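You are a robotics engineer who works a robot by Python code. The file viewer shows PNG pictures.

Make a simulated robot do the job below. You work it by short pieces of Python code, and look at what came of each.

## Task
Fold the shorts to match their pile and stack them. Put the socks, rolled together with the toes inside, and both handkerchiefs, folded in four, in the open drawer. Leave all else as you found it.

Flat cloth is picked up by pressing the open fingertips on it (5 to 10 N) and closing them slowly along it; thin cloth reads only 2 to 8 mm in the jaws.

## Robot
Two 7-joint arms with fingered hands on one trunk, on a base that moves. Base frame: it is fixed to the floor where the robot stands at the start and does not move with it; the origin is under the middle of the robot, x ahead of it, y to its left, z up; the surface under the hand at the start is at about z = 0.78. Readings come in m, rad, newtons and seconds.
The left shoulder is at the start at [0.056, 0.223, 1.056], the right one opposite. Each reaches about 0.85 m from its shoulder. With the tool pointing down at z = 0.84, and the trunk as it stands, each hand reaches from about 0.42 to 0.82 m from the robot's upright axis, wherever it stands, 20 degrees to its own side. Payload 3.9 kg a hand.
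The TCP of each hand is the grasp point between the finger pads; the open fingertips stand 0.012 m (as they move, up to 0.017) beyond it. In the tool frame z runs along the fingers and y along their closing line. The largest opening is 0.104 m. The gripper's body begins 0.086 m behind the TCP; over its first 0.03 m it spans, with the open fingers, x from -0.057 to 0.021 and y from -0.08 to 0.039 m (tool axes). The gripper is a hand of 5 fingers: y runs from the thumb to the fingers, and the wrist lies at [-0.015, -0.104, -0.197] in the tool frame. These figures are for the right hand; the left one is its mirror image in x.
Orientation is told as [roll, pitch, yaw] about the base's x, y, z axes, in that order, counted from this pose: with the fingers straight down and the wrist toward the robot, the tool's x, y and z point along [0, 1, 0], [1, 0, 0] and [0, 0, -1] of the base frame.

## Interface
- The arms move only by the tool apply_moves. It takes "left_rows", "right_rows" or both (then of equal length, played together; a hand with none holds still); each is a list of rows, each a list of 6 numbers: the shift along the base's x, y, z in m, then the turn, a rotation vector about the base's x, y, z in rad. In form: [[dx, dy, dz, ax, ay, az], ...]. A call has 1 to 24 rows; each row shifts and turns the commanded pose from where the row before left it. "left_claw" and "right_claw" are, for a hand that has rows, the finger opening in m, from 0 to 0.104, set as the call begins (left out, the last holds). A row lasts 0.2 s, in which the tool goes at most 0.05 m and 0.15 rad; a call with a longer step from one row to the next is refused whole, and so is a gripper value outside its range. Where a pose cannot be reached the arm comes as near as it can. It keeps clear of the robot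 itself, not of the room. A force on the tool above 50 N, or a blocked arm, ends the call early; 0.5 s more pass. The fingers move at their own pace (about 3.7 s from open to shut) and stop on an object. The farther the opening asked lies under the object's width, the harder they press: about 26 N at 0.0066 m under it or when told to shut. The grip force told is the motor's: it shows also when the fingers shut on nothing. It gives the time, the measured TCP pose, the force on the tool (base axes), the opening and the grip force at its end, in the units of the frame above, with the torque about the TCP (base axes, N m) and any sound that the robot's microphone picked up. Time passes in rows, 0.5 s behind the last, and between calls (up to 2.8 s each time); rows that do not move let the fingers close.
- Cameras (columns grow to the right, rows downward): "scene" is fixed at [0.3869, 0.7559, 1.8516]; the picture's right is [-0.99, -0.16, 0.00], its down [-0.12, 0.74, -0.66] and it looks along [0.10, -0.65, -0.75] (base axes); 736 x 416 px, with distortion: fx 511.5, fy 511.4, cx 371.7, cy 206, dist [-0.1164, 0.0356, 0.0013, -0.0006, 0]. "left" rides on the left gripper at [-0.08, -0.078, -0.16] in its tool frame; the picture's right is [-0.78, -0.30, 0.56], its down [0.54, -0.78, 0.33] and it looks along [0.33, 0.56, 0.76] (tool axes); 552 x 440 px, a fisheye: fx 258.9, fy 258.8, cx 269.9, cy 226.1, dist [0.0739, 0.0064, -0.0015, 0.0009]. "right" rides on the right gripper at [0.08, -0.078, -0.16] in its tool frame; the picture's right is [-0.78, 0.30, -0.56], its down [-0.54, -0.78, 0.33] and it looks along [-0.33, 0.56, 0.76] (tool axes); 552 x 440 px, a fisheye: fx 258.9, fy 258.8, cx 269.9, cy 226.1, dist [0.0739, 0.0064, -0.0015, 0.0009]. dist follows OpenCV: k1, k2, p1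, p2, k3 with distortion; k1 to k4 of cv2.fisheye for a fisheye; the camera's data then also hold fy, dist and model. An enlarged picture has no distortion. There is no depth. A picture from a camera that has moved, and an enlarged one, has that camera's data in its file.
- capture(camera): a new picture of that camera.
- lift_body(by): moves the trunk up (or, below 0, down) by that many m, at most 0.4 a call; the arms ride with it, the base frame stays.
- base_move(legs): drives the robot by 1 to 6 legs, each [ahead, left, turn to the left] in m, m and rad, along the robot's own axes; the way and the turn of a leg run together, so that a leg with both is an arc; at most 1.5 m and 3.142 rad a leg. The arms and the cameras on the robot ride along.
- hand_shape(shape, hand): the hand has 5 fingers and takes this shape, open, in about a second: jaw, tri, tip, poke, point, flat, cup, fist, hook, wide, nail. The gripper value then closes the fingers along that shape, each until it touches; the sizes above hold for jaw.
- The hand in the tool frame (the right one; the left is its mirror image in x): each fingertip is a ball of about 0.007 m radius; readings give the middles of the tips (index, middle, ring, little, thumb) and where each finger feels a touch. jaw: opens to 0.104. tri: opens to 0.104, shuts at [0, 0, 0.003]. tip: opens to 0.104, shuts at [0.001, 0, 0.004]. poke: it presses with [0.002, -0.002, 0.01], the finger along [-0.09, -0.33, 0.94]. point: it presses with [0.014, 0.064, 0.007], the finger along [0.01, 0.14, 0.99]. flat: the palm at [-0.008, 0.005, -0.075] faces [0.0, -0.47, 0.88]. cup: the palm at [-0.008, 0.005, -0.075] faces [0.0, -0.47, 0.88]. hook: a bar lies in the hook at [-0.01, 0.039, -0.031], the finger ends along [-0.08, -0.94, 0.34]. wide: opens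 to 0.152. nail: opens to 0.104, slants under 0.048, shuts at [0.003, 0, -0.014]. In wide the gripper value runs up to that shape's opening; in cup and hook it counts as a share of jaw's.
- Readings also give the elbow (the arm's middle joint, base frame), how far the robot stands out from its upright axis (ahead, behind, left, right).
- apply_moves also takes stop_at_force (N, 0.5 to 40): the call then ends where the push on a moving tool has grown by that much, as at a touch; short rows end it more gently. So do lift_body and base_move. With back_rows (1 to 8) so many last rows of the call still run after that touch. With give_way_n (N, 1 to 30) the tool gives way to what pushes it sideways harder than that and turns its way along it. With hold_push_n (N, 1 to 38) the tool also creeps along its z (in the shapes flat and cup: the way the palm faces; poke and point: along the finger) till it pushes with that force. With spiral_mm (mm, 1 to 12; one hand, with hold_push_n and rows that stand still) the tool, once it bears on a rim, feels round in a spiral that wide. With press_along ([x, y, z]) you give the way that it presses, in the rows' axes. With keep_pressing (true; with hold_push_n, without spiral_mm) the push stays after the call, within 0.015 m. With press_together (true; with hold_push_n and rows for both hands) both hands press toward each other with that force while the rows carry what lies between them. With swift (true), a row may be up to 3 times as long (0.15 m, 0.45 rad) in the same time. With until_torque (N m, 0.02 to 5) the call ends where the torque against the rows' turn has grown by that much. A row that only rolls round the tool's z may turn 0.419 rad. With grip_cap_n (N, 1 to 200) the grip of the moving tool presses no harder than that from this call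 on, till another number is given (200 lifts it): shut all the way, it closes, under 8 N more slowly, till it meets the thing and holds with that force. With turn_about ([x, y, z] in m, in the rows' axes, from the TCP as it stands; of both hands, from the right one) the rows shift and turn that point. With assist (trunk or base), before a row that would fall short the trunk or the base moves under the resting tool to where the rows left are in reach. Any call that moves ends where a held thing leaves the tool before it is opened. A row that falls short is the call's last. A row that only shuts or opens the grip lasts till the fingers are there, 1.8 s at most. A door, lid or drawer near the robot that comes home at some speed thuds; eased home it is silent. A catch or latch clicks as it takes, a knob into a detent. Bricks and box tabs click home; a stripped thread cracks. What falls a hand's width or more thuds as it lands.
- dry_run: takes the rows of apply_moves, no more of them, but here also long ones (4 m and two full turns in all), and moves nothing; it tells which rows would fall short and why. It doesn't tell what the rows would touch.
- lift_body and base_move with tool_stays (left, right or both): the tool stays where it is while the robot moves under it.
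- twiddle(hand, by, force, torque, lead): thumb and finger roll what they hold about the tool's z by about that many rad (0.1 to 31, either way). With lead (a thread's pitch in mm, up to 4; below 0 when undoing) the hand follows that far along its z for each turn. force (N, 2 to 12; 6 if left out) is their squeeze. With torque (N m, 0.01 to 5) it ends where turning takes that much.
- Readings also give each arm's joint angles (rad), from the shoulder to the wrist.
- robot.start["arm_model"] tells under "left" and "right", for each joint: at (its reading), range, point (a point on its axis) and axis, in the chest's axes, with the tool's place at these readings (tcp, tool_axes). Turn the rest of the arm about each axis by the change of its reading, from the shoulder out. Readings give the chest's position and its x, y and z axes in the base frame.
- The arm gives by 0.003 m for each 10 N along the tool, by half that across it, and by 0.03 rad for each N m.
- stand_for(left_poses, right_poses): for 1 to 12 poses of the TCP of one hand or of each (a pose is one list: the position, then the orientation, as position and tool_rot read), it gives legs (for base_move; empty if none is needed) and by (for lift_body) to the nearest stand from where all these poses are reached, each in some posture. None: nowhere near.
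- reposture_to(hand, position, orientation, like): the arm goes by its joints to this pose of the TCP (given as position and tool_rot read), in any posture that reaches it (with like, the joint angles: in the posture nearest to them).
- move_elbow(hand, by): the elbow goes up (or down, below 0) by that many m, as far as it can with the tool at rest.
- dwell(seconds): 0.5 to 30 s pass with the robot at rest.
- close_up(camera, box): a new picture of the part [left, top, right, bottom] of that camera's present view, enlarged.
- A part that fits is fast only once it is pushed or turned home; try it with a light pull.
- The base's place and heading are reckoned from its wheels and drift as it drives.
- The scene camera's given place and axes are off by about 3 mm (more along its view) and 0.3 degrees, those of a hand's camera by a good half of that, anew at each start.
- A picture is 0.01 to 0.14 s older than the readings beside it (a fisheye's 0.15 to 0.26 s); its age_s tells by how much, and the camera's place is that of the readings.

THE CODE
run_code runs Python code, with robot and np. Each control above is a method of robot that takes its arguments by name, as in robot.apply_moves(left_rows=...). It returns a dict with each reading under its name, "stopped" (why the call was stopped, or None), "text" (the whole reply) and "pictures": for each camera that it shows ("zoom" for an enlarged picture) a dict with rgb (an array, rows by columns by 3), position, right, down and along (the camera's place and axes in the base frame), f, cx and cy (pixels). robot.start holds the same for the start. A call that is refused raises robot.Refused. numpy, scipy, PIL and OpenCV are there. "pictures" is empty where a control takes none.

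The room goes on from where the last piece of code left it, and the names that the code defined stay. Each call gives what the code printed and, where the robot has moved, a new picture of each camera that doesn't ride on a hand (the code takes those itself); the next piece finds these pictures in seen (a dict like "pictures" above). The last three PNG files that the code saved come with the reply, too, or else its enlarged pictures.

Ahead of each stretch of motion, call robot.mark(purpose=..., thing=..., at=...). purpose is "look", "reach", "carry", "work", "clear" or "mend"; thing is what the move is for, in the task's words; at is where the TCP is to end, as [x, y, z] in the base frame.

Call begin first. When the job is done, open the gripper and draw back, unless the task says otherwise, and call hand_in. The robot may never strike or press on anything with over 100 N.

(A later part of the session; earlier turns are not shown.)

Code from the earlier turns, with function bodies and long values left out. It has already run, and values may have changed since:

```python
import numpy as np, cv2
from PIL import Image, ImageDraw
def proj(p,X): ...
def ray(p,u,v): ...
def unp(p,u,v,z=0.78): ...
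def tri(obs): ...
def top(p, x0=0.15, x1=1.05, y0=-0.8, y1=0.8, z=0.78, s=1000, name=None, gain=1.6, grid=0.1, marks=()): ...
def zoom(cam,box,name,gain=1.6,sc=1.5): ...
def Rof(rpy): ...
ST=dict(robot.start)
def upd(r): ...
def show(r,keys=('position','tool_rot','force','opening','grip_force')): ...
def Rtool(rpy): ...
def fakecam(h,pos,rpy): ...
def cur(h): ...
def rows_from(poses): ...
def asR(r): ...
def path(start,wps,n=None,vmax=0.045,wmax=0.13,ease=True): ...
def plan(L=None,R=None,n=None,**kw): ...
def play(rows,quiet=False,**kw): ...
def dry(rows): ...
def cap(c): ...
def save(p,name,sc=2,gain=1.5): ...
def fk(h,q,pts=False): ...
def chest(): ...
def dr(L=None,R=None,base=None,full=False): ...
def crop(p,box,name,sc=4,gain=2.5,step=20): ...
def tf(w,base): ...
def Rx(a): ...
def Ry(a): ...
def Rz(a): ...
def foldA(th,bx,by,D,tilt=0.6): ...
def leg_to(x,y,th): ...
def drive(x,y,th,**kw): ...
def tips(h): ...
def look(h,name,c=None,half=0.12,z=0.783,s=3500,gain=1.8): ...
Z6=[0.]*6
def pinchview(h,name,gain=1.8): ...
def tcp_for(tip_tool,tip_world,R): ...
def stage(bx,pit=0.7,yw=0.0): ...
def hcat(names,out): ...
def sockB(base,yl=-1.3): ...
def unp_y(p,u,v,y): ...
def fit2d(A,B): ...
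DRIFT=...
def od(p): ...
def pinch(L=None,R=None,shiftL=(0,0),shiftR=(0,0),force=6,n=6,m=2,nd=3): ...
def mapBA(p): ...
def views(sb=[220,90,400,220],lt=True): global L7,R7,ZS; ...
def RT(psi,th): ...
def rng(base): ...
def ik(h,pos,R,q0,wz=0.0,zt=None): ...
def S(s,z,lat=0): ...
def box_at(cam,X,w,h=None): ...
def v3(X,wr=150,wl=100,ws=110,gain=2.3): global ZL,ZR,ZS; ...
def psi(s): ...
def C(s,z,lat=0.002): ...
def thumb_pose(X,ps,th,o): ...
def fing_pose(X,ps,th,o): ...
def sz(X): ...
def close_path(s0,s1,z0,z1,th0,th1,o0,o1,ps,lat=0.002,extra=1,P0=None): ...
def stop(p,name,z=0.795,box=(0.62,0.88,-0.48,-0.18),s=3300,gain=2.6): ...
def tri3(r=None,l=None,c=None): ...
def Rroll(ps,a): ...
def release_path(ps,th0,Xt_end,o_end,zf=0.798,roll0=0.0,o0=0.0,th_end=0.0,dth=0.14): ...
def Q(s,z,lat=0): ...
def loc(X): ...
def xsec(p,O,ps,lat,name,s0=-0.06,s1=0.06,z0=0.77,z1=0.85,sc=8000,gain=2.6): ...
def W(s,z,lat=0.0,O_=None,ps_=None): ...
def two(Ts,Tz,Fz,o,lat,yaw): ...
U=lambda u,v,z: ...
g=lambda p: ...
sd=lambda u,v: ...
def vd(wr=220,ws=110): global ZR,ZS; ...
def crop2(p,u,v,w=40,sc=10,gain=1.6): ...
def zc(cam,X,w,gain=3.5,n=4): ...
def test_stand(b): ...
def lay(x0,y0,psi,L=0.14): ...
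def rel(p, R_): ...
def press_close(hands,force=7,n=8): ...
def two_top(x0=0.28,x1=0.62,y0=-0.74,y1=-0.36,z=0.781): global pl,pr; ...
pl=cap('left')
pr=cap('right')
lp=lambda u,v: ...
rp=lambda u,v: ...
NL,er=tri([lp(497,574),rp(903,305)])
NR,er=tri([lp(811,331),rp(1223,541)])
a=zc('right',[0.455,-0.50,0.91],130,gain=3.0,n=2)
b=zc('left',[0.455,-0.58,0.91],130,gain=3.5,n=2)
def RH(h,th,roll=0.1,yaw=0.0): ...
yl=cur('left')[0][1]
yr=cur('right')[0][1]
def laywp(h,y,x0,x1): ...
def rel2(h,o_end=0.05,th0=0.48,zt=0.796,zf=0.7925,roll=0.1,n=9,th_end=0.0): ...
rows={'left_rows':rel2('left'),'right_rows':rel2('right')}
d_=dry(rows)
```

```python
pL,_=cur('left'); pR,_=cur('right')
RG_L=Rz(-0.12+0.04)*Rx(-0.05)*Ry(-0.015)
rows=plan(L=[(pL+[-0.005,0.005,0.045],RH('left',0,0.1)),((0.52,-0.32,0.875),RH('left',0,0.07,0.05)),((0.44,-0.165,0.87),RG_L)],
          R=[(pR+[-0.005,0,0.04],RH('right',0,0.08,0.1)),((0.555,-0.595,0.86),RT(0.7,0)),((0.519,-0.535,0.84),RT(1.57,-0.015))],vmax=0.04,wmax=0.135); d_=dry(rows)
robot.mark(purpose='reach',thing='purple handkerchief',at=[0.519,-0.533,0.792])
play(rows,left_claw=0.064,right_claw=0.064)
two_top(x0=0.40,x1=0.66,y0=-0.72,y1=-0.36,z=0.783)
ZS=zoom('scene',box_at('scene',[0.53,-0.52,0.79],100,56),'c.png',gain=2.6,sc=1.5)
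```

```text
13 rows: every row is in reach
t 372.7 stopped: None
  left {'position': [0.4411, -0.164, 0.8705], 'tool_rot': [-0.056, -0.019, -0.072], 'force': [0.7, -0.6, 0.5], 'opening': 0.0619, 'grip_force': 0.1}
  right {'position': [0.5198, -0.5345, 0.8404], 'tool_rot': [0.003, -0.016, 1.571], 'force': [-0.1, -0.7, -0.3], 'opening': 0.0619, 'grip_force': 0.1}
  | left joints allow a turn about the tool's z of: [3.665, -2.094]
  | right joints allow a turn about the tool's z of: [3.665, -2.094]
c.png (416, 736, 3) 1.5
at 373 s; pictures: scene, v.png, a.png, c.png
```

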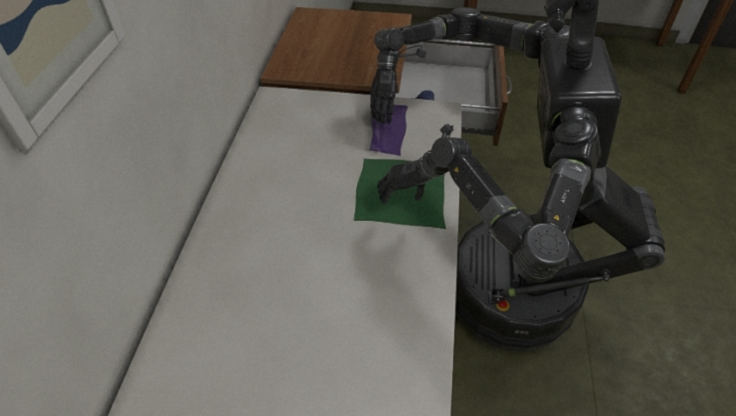

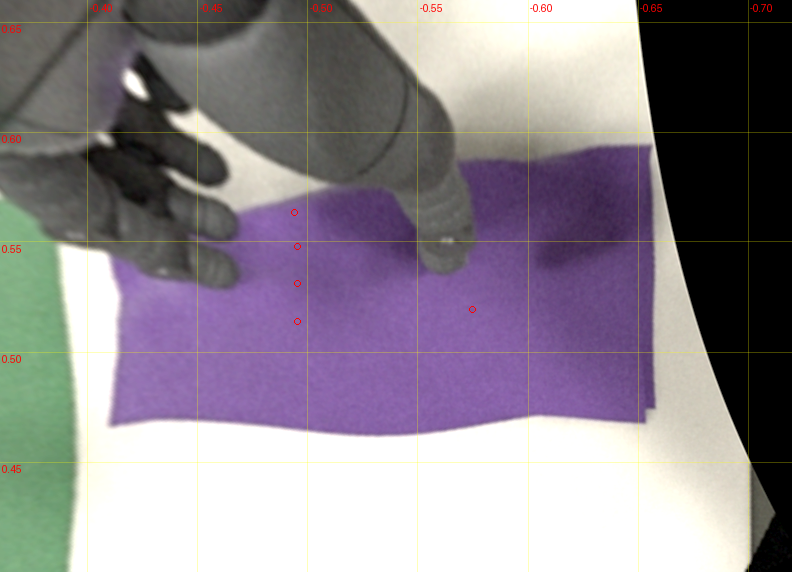

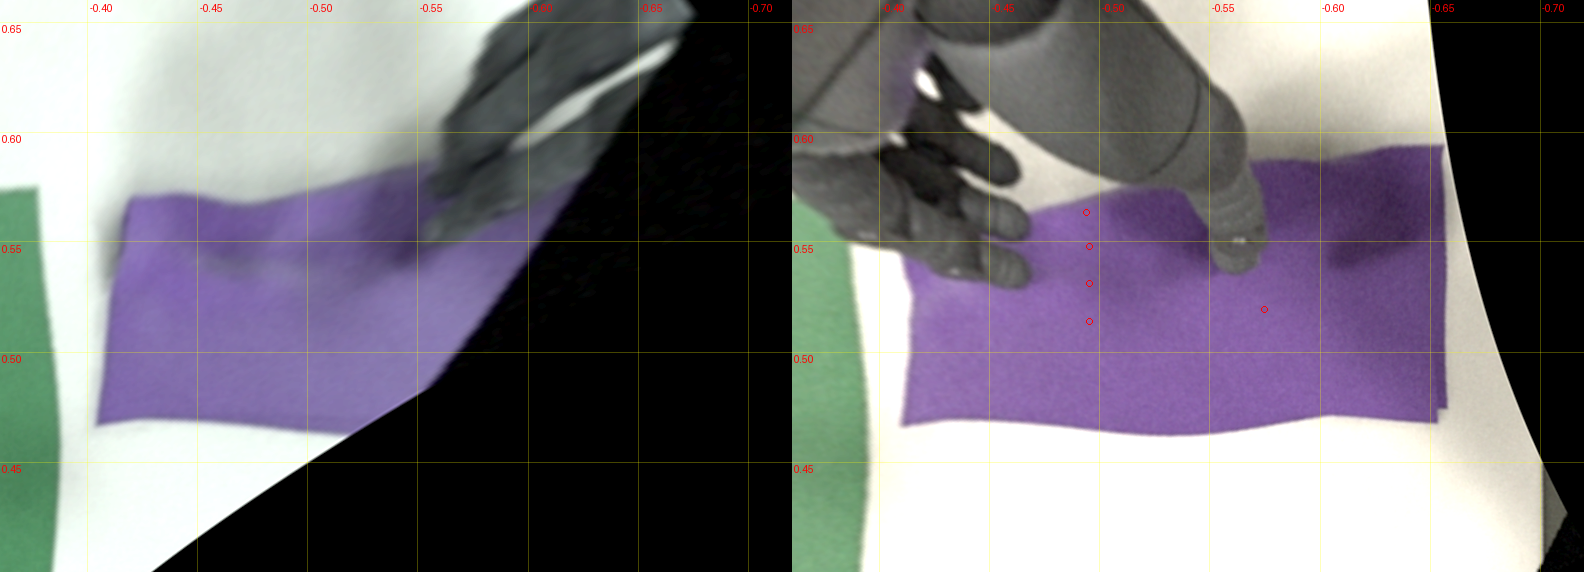

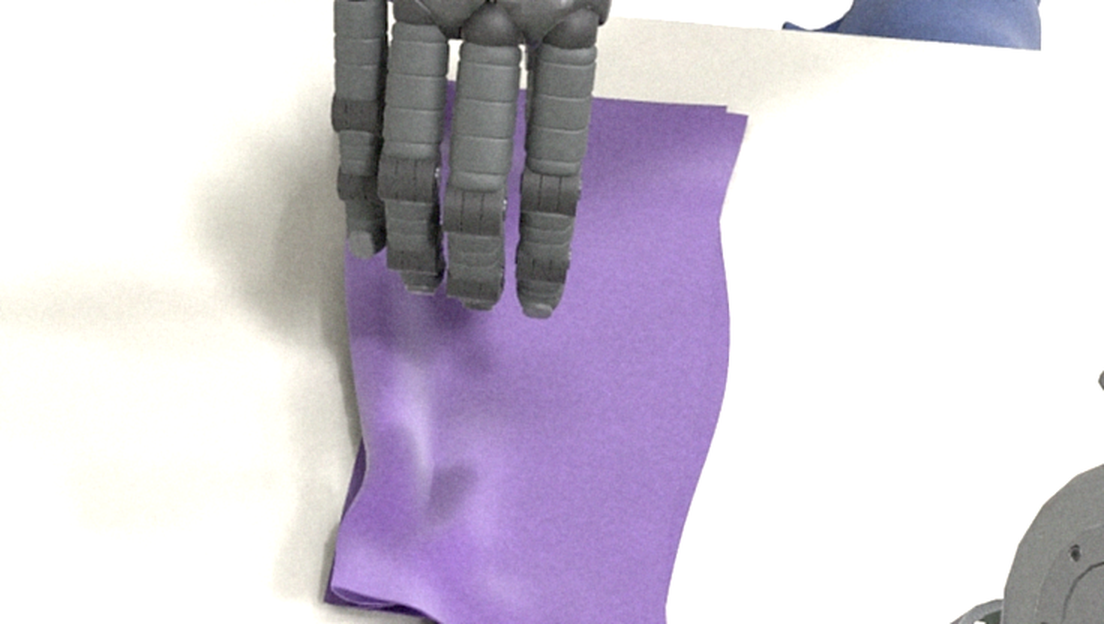

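```python
rows=plan(R=[((0.517,-0.5325,0.798),RT(1.57,-0.015))],n=3)
play(rows,quiet=True)
robot.mark(purpose='work',thing='purple handkerchief',at=[0.517,-0.5325,0.793])
r=upd(robot.apply_moves(right_rows=[Z6]*4,hold_push_n=7)); show(r)
r=upd(robot.apply_moves(right_rows=[Z6]*4,hold_push_n=7,right_claw=0.0)); show(r)
print(tips('right').round(4))
ZR=zoom('right',box_at('right',cur('right')[0],220),'a.png',gain=2.2)
ZS=zoom('scene',box_at('scene',[0.52,-0.53,0.79],90,51),'c.png',gain=2.6,sc=1.5)
```

```text
t 375.0 stopped: None
  left {'position': [0.4403, -0.1643, 0.87], 'tool_rot': [-0.056, -0.019, -0.073], 'force': [0.6, -0.5, 0.2], 'opening': 0.0619, 'grip_force': 0.0}
  right {'position': [0.5168, -0.5315, 0.7925], 'tool_rot': [-0.005, -0.01, 1.571], 'force': [-0.6, 0.1, 8.2], 'opening': 0.0651, 'grip_force': 0.0}
  | right joints allow a turn about the tool's z of: [3.665, -2.094]
t 378.6 stopped: None
  left {'position': [0.4405, -0.1645, 0.8702], 'tool_rot': [-0.056, -0.019, -0.073], 'force': [0.7, -0.6, 0.1], 'opening': 0.0619, 'grip_force': 0.2}
  right {'position': [0.5173, -0.5313, 0.7934], 'tool_rot': [-0.005, -0.017, 1.571], 'force': [-1.0, -0.3, 5.9], 'opening': 0.0, 'grip_force': 25.6}
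  | right joints allow a turn about the tool's z of: [3.665, -2.094]
[[ 0.5105 -0.5306  0.7896]
 [ 0.528  -0.5291  0.7899]
 [ 0.5462 -0.5323  0.7942]
 [ 0.5605 -0.5294  0.806 ]
 [ 0.5174 -0.5441  0.7896]]
a.png (552, 552, 3) 1.5
c.png (416, 736, 3) 1.5
at 379 s; pictures: scene, a.png, c.png
```

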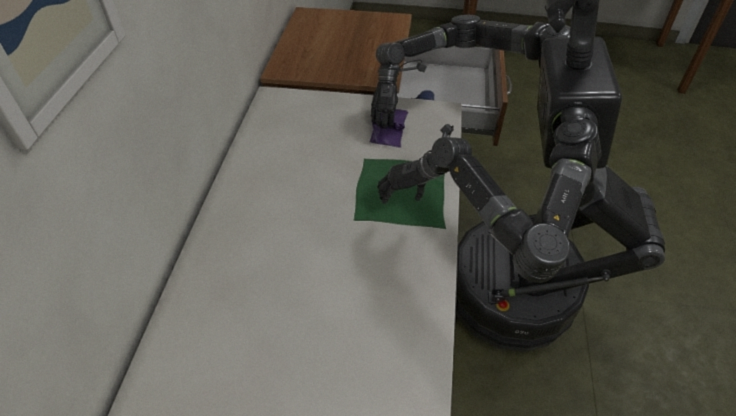

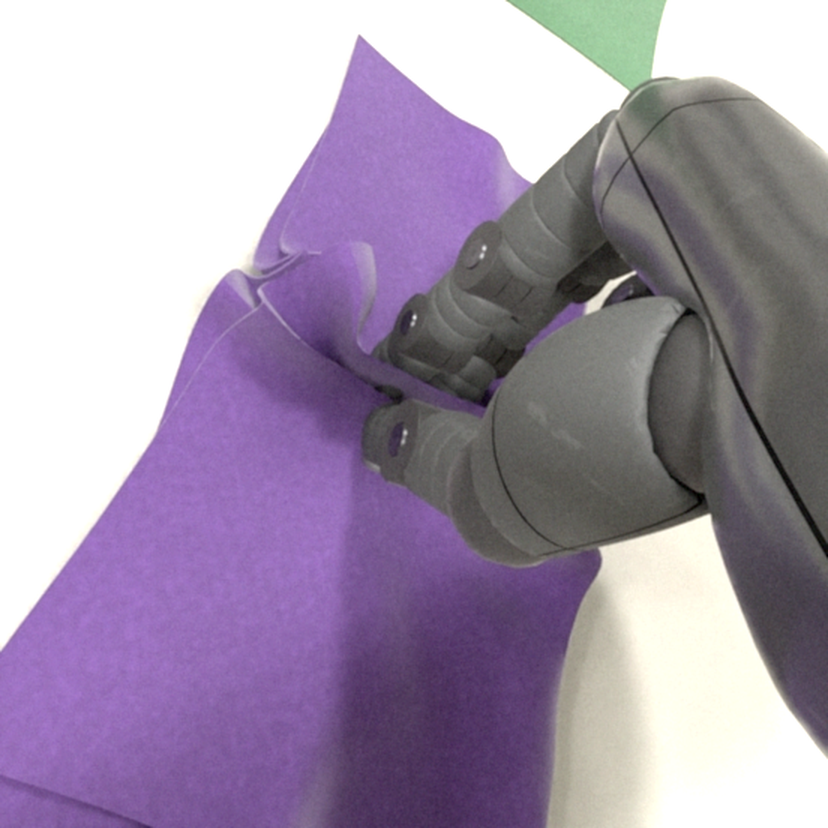

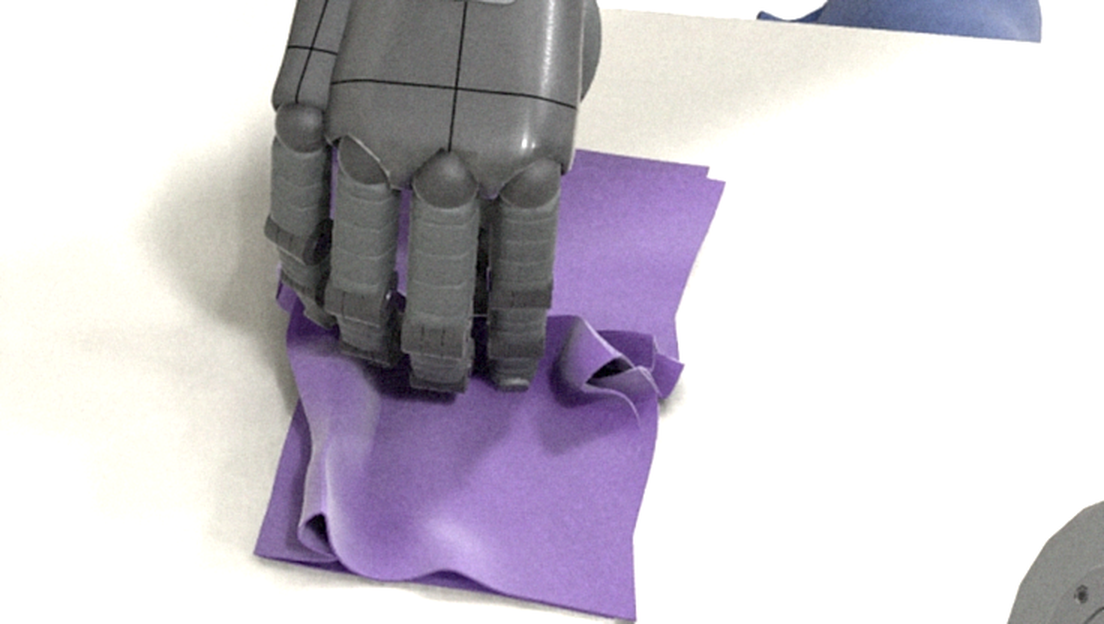

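```python
a0=zc('right',cur('right')[0]+[-0.025,0,0],80,gain=2.6,n=2)
robot.mark(purpose='work',thing='purple handkerchief',at=[0.517,-0.531,0.93])
play(plan(R=[(cur('right')[0]+[0,0,0.052],RT(1.57,-0.015))],n=4))
a1=zc('right',cur('right')[0]+[-0.02,0,-0.02],160,gain=2.4,n=2)
Image.fromarray(np.hstack([a0,a1])).resize((1700,850),Image.LANCZOS).save('a.png')
ZS=zoom('scene',box_at('scene',[0.52,-0.53,0.81],90,51),'c.png',gain=2.6,sc=1.5)
```

```text
t 379.8 stopped: None
  left {'position': [0.4408, -0.1645, 0.8702], 'tool_rot': [-0.056, -0.019, -0.073], 'force': [0.7, -0.7, 0.2], 'opening': 0.0619, 'grip_force': 0.0}
  right {'position': [0.5165, -0.532, 0.8413], 'tool_rot': [0.007, -0.014, 1.571], 'force': [0.3, -0.5, -0.6], 'opening': 0.0, 'grip_force': 25.9}
  | right joints allow a turn about the tool's z of: [3.665, -2.094]
c.png (416, 736, 3) 1.5
at 380 s; pictures: scene, a.png, c.png
```

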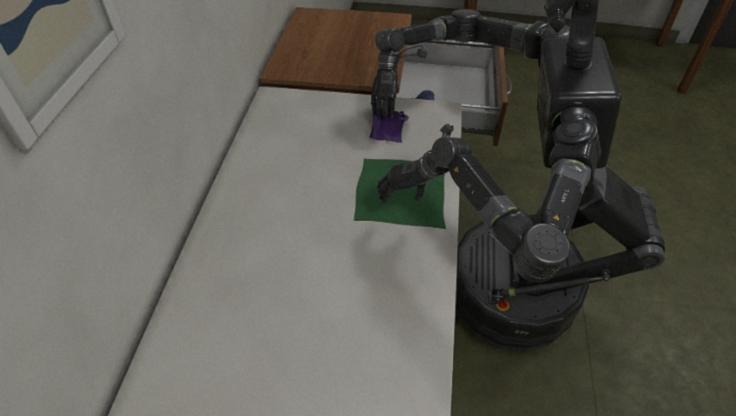

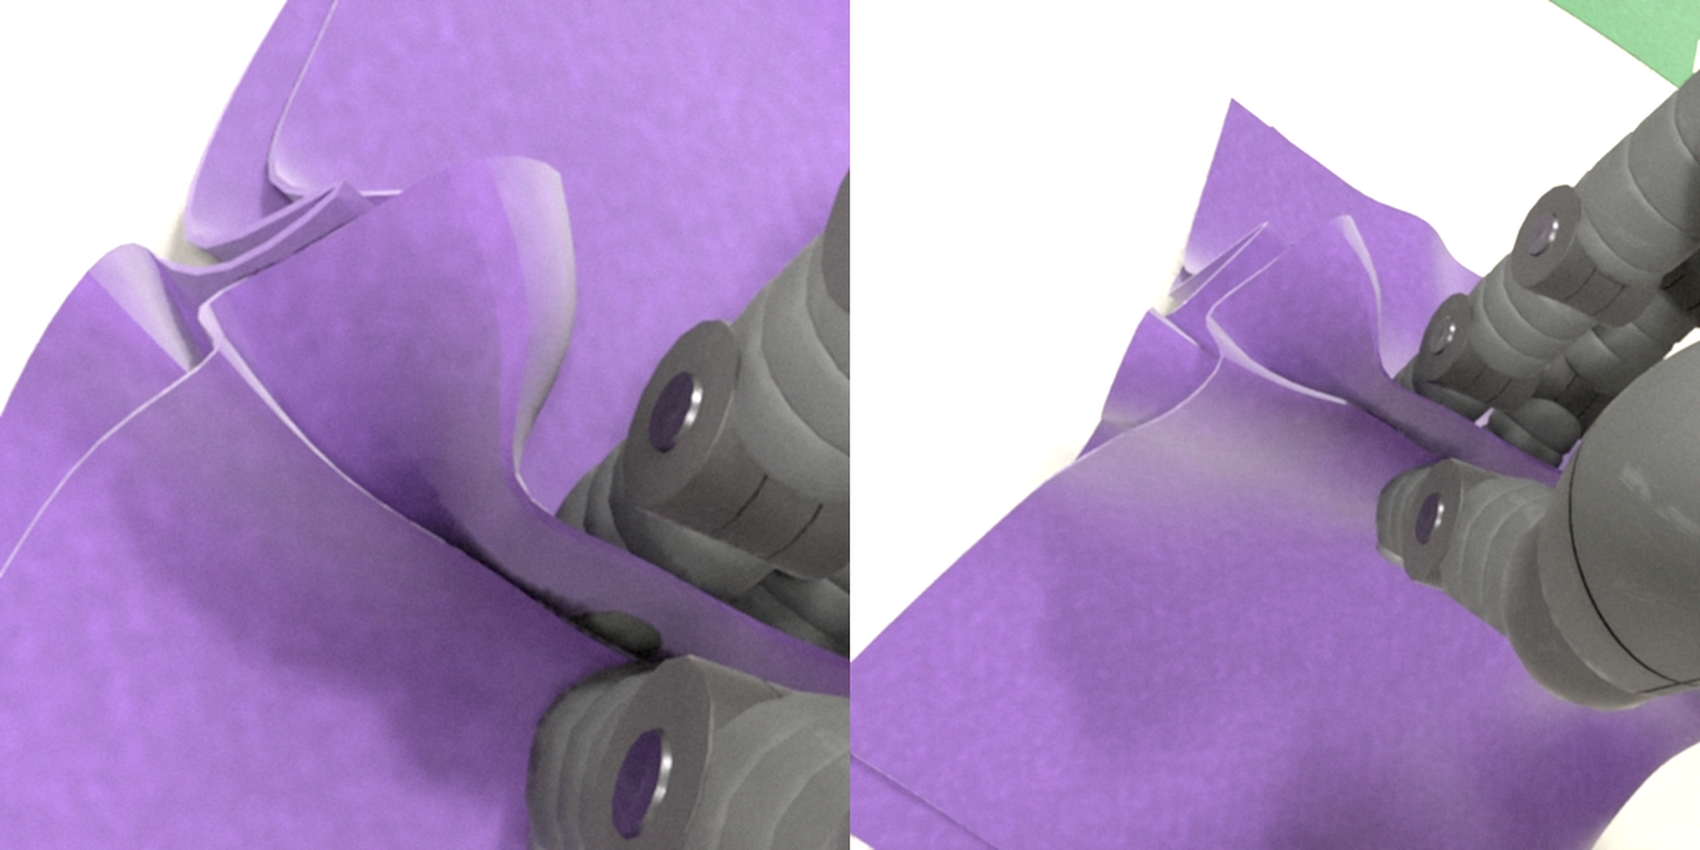

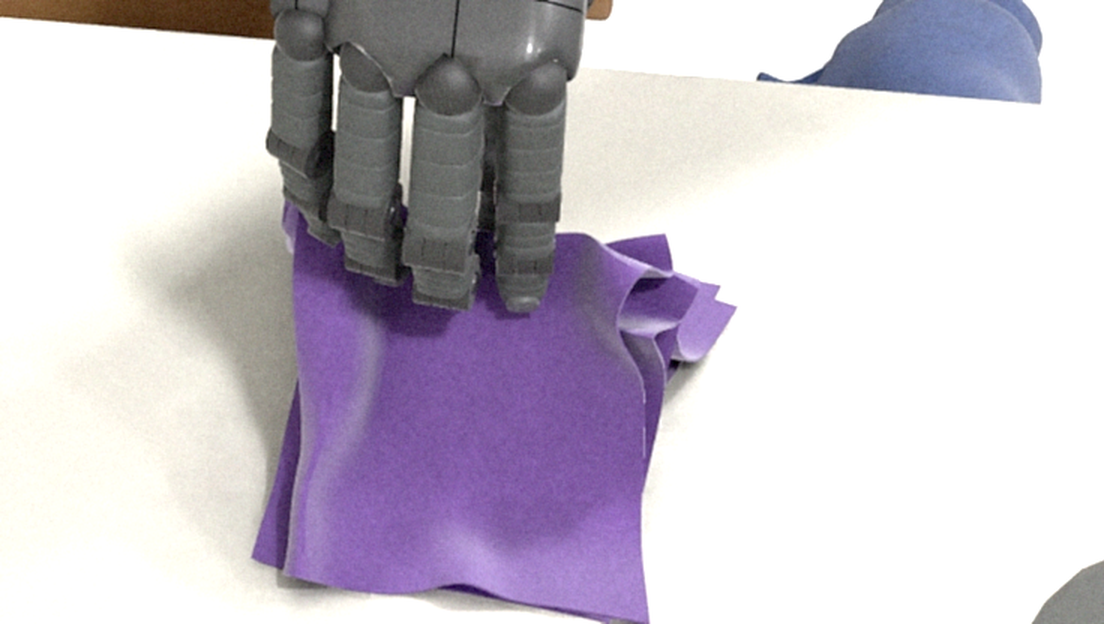

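```python
print(cur('right')[0], cur('left')[0], ST['right_opening'], ST['right_grip_force'])
vd()
zoom('left',box_at('left',cur('right')[0]+[0,0,-0.03],220),'b.png',gain=2.0)
```

```text
[ 0.5165 -0.532   0.8413] [ 0.4408 -0.1645  0.8702] 0.0 25.9
a.png (552, 552, 3) 1.5
c.png (416, 736, 3) 1.5
b.png (552, 552, 3) 1.5
at 380 s; pictures: a.png, c.png, b.png
```

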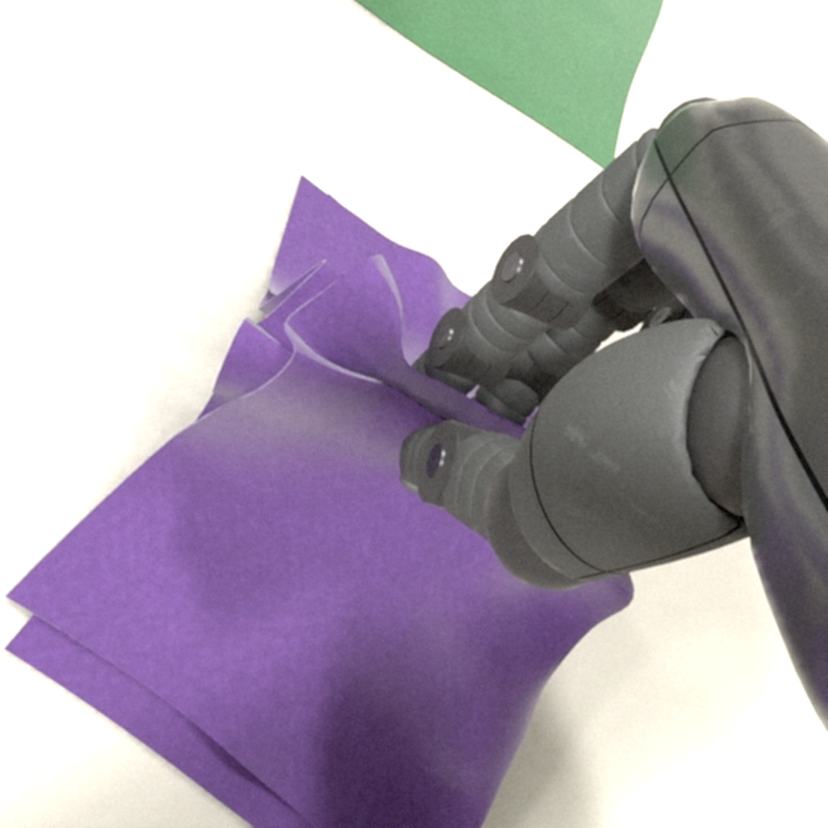

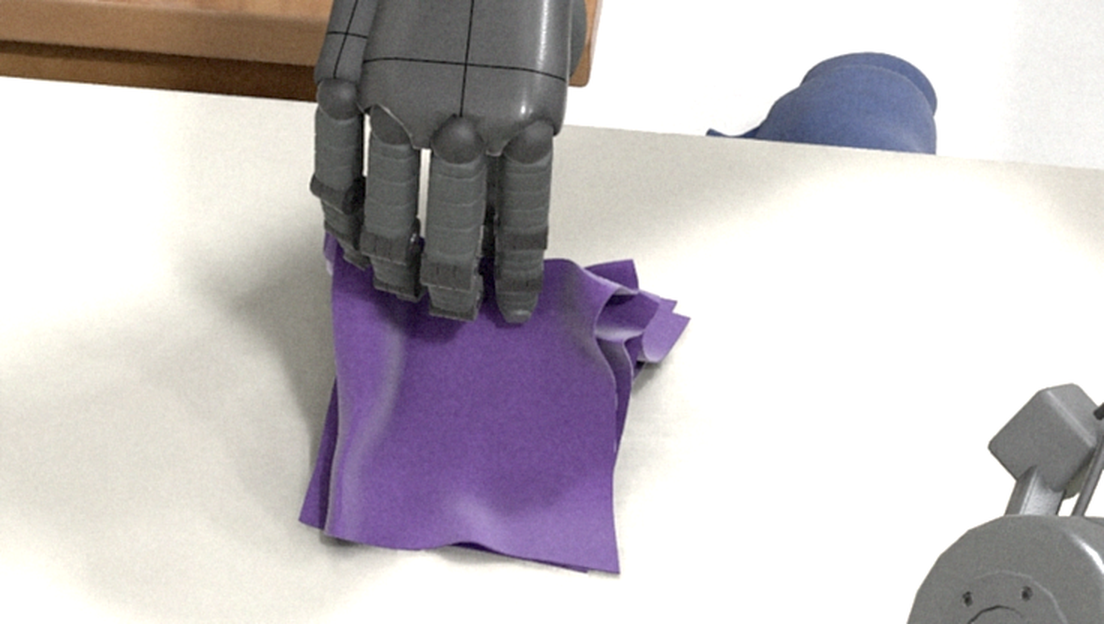

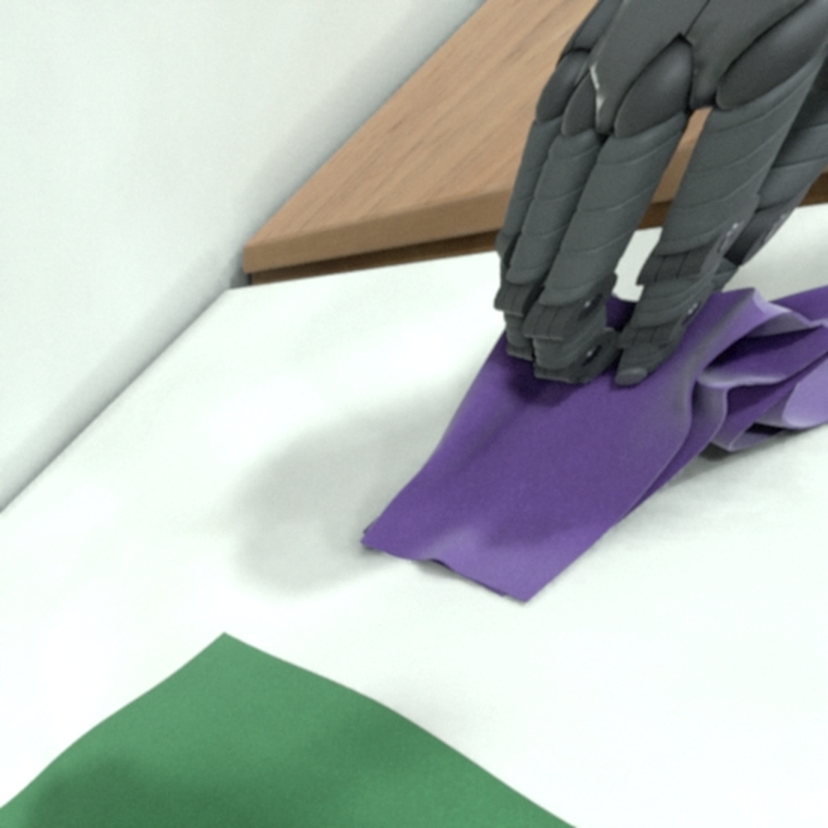

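```python
robot.mark(purpose='work',thing='purple handkerchief (second fold)',at=[0.5,-0.545,0.95])
rows=plan(R=[((0.5165,-0.532,0.90),RT(1.57,-0.015)),((0.505,-0.54,0.95),RT(1.5,0))],vmax=0.02)
r=play(rows)
X=cur('right')[0]+[0,0,-0.06]
ZR=zoom('right',box_at('right',X,240),'a.png',gain=2.0); ZS=zoom('scene',box_at('scene',X,130,130*416/736),'c.png',gain=2.2,sc=1.5)
ZL=zoom('left',box_at('left',X,200),'b.png',gain=2.0)
```

```text
t 381.6 stopped: None
  left {'position': [0.4407, -0.1646, 0.8701], 'tool_rot': [-0.056, -0.019, -0.073], 'force': [0.6, -0.6, 0.3], 'opening': 0.0619, 'grip_force': 0.0}
  right {'position': [0.5054, -0.5405, 0.95], 'tool_rot': [-0.005, -0.003, 1.501], 'force': [0.2, -0.1, -0.4], 'opening': 0.0, 'grip_force': 26.3}
  | right joints allow a turn about the tool's z of: [3.84, -1.92]
a.png (552, 552, 3) 1.5
c.png (416, 736, 3) 1.5
b.png (552, 552, 3) 1.5
at 383 s; pictures: scene, a.png, c.png, b.png
```

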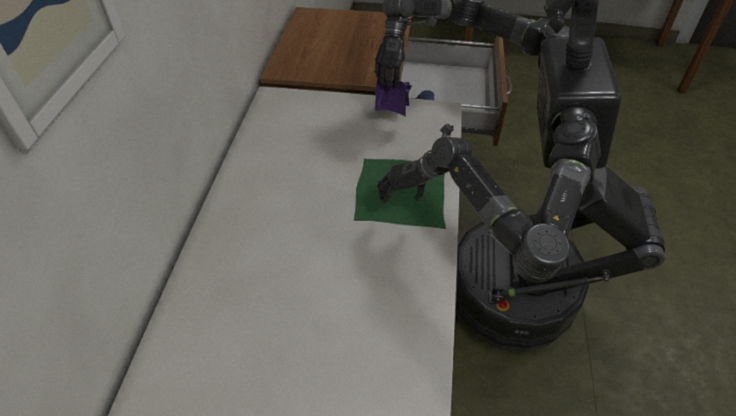

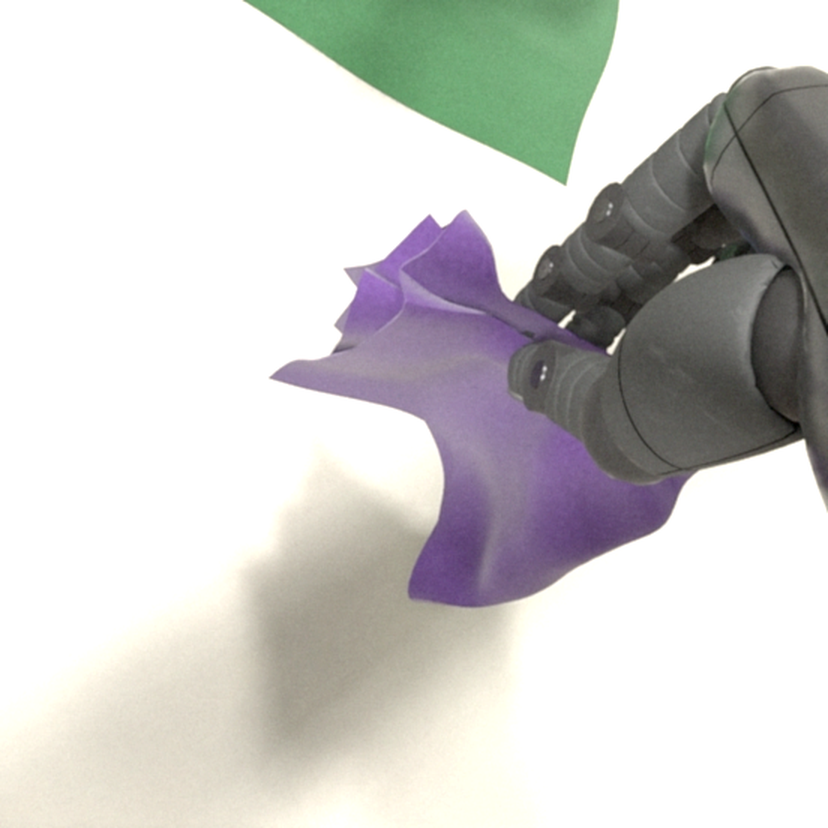

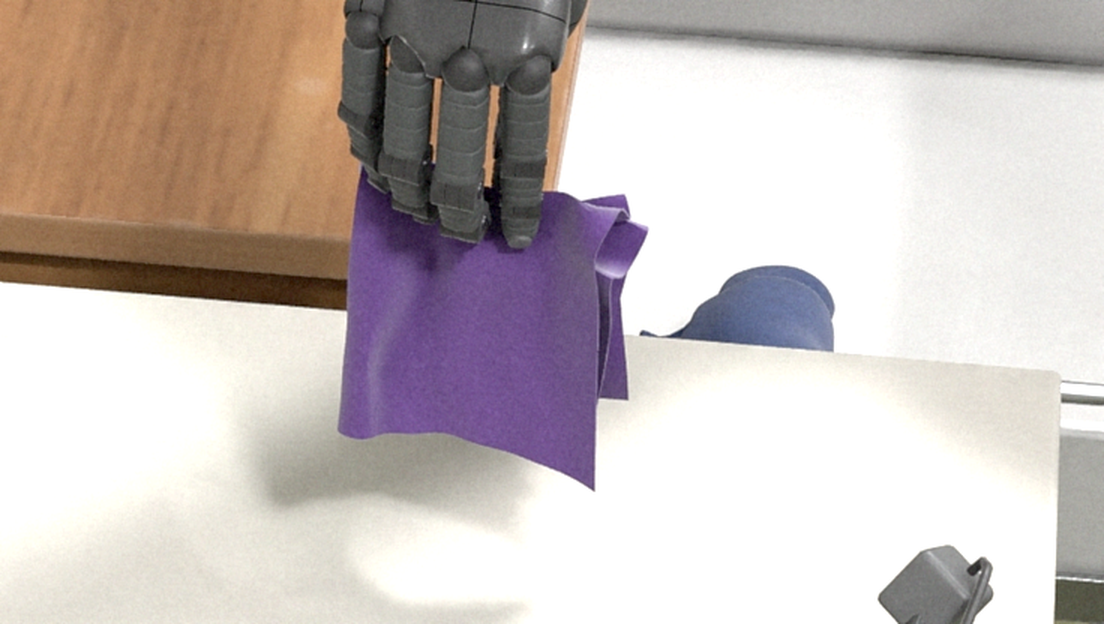

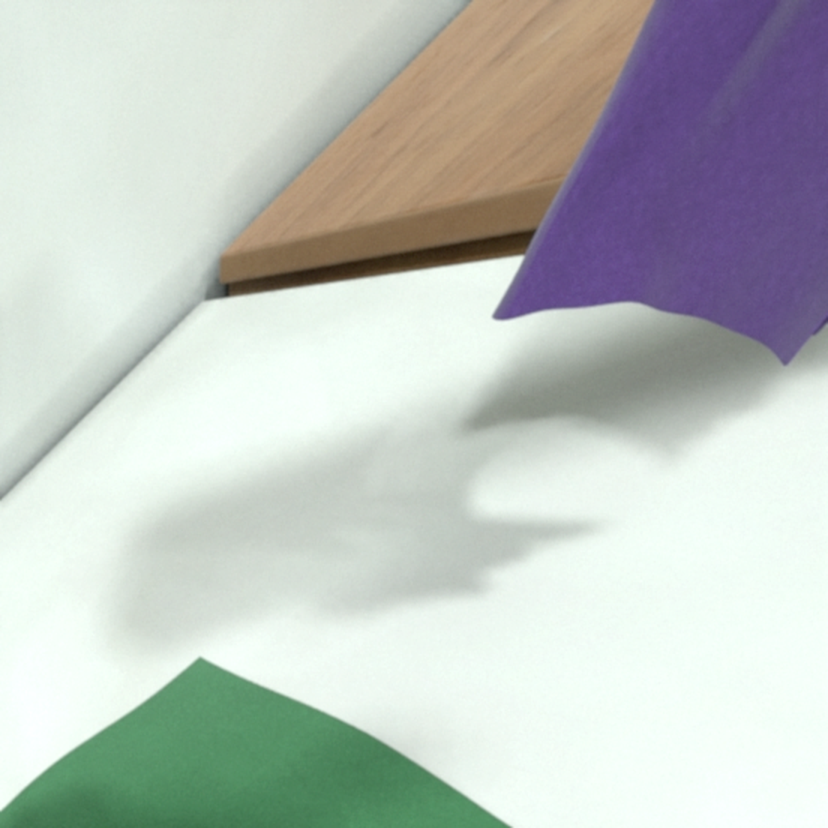

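```python
print(DRIFT if 'DRIFT' in globals() else None)
s=1.5
def T(*a): return tri(*a)
try:
    print(tri([ZS,ZL],[np.array((340,432))/s,np.array((494,317))/s]))
except Exception as e: print('e',e)
```

```text
(np.float64(-0.015711568892703), array([-0.00762549, -0.01084623]), array([[ 0.0004,  0.0017],
       [-0.0006, -0.0021],
       [-0.0003, -0.0005],
       [ 0.0001, -0.0008],
       [ 0.0002, -0.0008],
       [ 0.0006, -0.0002],
       [-0.0001,  0.0018],
       [-0.0003,  0.0009]]))
e tri() takes 1 positional argument but 2 were given
at 383 s; pictures: none, as the robot has not moved
```

```python
s=1.5
print(tri([(od(ZS),340/s,432/s),(ZL,494/s,317/s)]))
print(tri([(od(ZS),595/s,490/s),(ZL,787/s,364/s)]))
print(tri([(od(ZS),627/s,398/s),(ZR,271/s,378/s)]))
print(tri([(od(ZS),595/s,490/s),(ZR,345/s,269/s)]))
print(tri([(od(ZS),626/s,195/s),(ZR,271/s,378/s)]))
print(tips('right'))
ps=cap('scene'); top(od(ps),x0=0.1,x1=0.62,y0=-1.28,y1=-0.75,z=0.60,s=1600,name='a.png',grid=0.05,gain=2.0)
```

```text
(array([ 0.56390492, -0.51822937,  0.85974686]), [array([-0.3,  0.7]), array([ 0.9, -1.1])])
(array([ 0.4666587 , -0.51788935,  0.84362942]), [array([-0.3,  0.7]), array([ 1.8, -1.4])])
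(array([ 0.45871114, -0.561789  ,  0.85446819]), [array([0.7, 0.1]), array([0.8, 0.4])])
(array([ 0.46621316, -0.51434681,  0.84700832]), [array([ 0.1, -0.1]), array([0.1, 0.1])])
(array([ 0.45608421, -0.5774544 ,  0.93333265]), [array([16.7,  3.8]), array([26. , 10.9])])
[[ 0.49847609 -0.53799984  0.94627056]
 [ 0.51669256 -0.53987329  0.94576027]
 [ 0.53415587 -0.5435153   0.95084149]
 [ 0.54867652 -0.54145798  0.96252259]
 [ 0.50461883 -0.55336599  0.94636186]]
at 383 s; pictures: a.png
```

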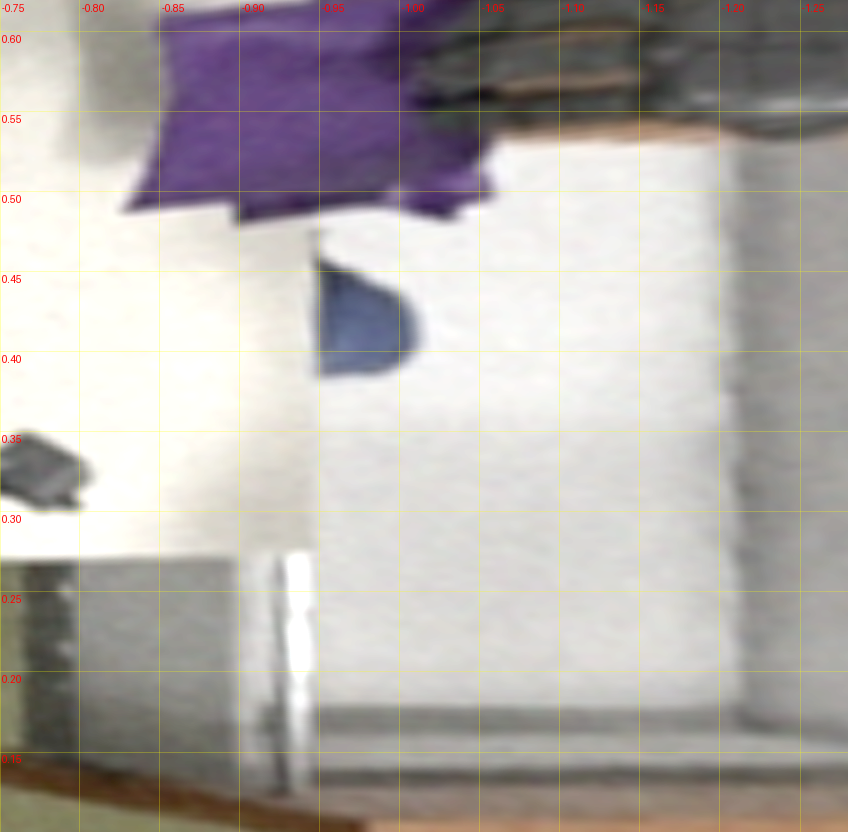

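```python
yA=-1.115
carry=[((0.43,-0.70,0.955),RT(1.0,0.0)),((0.31,-0.93,0.94),RT(0.35,0.05)),((0.245,-1.085,0.87),RT(0.03,0.1)),((0.235,yA,0.79),RT(0,0.12))]
layA=[((0.235,yA,0.735),RT(0,0.15)),((0.275,yA,0.697),RT(0,0.25)),((0.317,yA,0.660),RT(0,0.38)),((0.352,yA,0.632),RT(0,0.46)),((0.375,yA,0.620),RT(0,0.48))]
rows=plan(R=carry,vmax=0.035); dry(rows)
print(dr(R=carry+layA))
print(dr(R=carry+layA+[((0.41,yA,0.62),RT(0,0.0)),((0.38,yA,0.76),RT(0,0.0))]))
```

```text
22 rows: every row is in reach
every row is in reach
every row is in reach
at 383 s; pictures: scene
```

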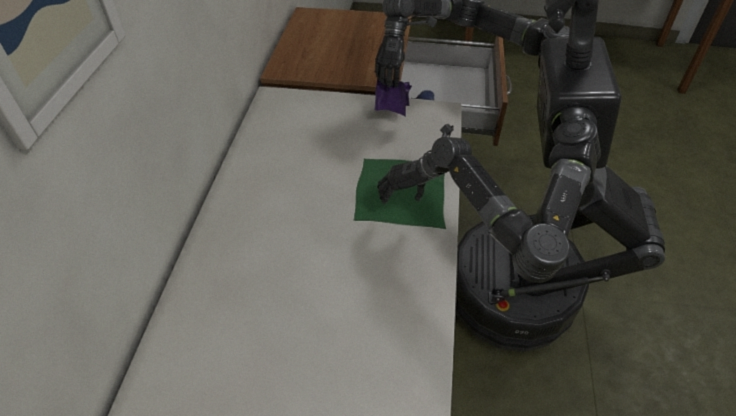

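```python
robot.mark(purpose='carry',thing='purple handkerchief into the drawer',at=[0.375,yA,0.62])
rows=plan(R=carry+[((0.235,yA,0.745),RT(0,0.15))],vmax=0.035)
r=play(rows); print(ST['right_elbow'])
X=cur('right')[0]+[0,0,-0.06]
ZR=zoom('right',box_at('right',X,260),'a.png',gain=2.2); ZS=zoom('scene',box_at('scene',X,130,130*416/736),'c.png',gain=2.2,sc=1.5)
```

```text
t 388.2 stopped: None
  left {'position': [0.4393, -0.166, 0.8711], 'tool_rot': [-0.054, -0.021, -0.082], 'force': [0.6, -0.8, 0.6], 'opening': 0.0619, 'grip_force': 0.1}
  right {'position': [0.2348, -1.1146, 0.7447], 'tool_rot': [0.004, 0.148, 0.0], 'force': [0.2, -0.2, -0.4], 'opening': 0.0, 'grip_force': 26.2}
  | right joints allow a turn about the tool's z of: [3.491, -2.094]
[-0.074, -0.969, 1.062]
a.png (552, 552, 3) 1.5
c.png (416, 736, 3) 1.5
at 389 s; pictures: scene, a.png, c.png
```

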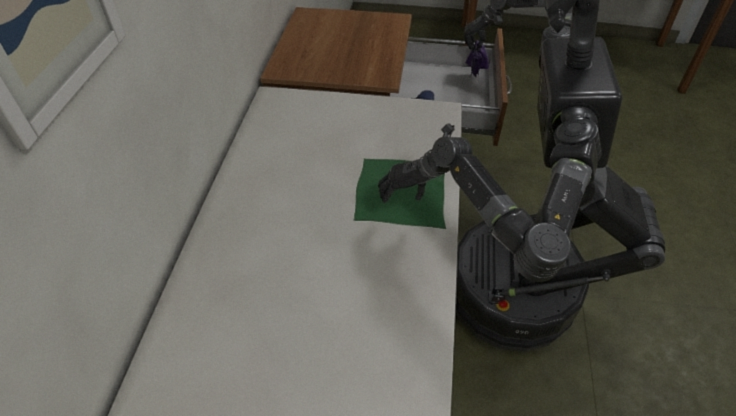

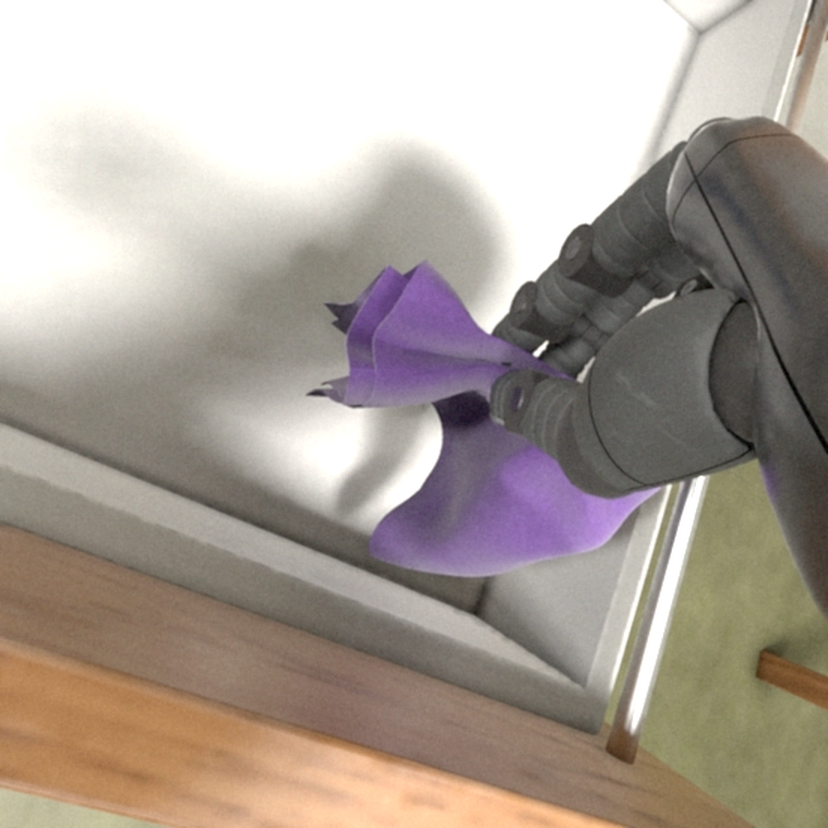

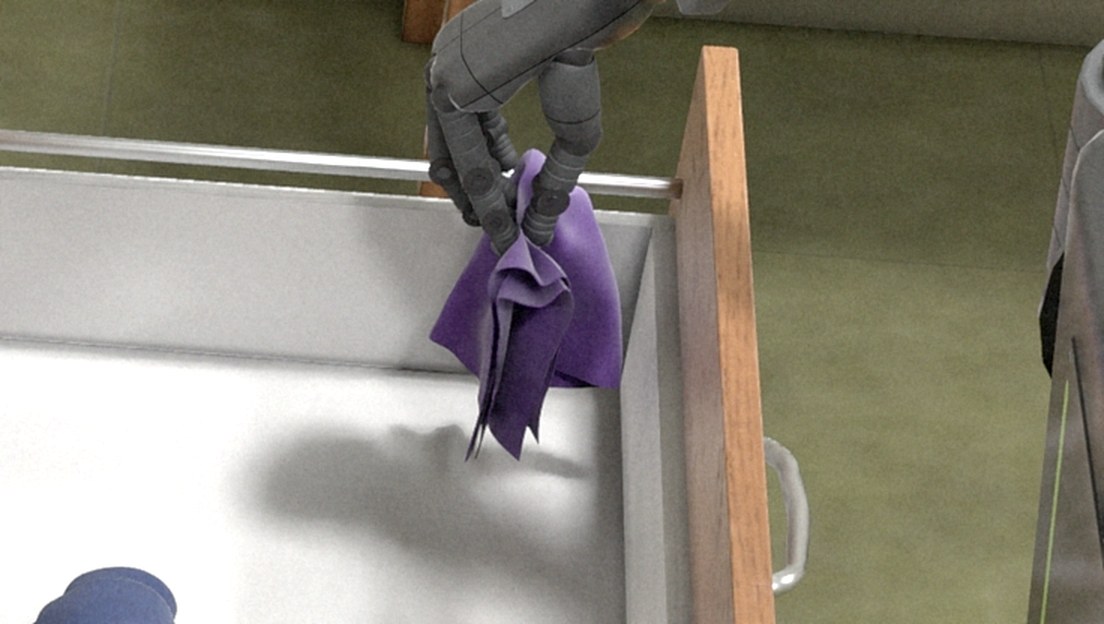

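```python
s=1.5
ZSo=od(ZS)
def on_y(p,u,v,y):
    w=ray(p,u,v); t=(y-p['position'][1])/w[1]; return p['position']+t*w
print(tri([(ZSo,520/s,459/s),(ZR,307/s,394/s)]))
print(tri([(ZSo,467/s,460/s),(ZR,325/s,304/s)]))
print(tri([(ZSo,619/s,388/s),(ZR,371/s,550/s)]))
for y in(-1.15,-1.17,-1.19): print(on_y(ZSo,430/s,338/s,y), on_y(ZSo,535/s,150/s,y))
print([proj(ZSo,t)*s for t in tips('right')])
```

```text
(array([ 0.21186777, -1.08238858,  0.63335301]), [array([7.3, 1.9]), array([ 6.6, -7.8])])
(array([ 0.24234623, -1.06892645,  0.63944411]), [array([3.3, 1.3]), array([ 3.3, -3.2])])
(array([ 0.16785977, -1.12890951,  0.65040609]), [array([3. , 0.2]), array([ 2.3, -4. ])])
[ 0.26770806 -1.15        0.6573314 ] [ 0.23124229 -1.15        0.76736891]
[ 0.26640152 -1.17        0.64468615] [ 0.22954964 -1.17        0.75588878]
[ 0.26509499 -1.19        0.63204091] [ 0.227857   -1.19        0.74440864]
[array([518.09043226, 242.98233363]), array([517.35909922, 224.51824488]), array([522.61621011, 196.2240703 ]), array([516.62154929, 160.24315155]), array([545.49398173, 232.17232564])]
at 389 s; pictures: none, as the robot has not moved
```

```python
layA=[((0.25,yA,0.72),RT(0,0.26)),((0.285,yA,0.692),RT(0,0.36)),((0.322,yA,0.662),RT(0,0.43)),((0.355,yA,0.636),RT(0,0.48)),((0.38,yA,0.621),RT(0,0.48))]
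rows=plan(R=layA,vmax=0.016); dry(rows)
r=play(rows); print(ST['right_elbow']); print(tips('right'))
X=cur('right')[0]+[-0.04,0,-0.01]
ZR=zoom('right',box_at('right',X,260),'a.png',gain=2.0); ZS=zoom('scene',box_at('scene',X,110,110*416/736),'c.png',gain=2.2,sc=1.5)
```

```text
14 rows: every row is in reach
t 392.2 stopped: None
  left {'position': [0.4405, -0.1659, 0.8703], 'tool_rot': [-0.054, -0.019, -0.082], 'force': [0.4, -0.5, 0.5], 'opening': 0.0619, 'grip_force': 0.1}
  right {'position': [0.3806, -1.1147, 0.6204], 'tool_rot': [-0.002, 0.484, 0.0], 'force': [-0.5, -0.4, -0.3], 'opening': 0.0, 'grip_force': 26.4}
  | right joints allow a turn about the tool's z of: [1.745, 0.0]
[0.186, -0.937, 0.979]
[[ 0.3797613  -1.10750701  0.61687048]
 [ 0.37984873 -1.12590858  0.61596228]
 [ 0.38006748 -1.14359854  0.62153608]
 [ 0.38822256 -1.15797531  0.63038668]
 [ 0.36836371 -1.1151058   0.62355728]]
a.png (552, 552, 3) 1.5
c.png (416, 736, 3) 1.5
at 392 s; pictures: scene, a.png, c.png
```

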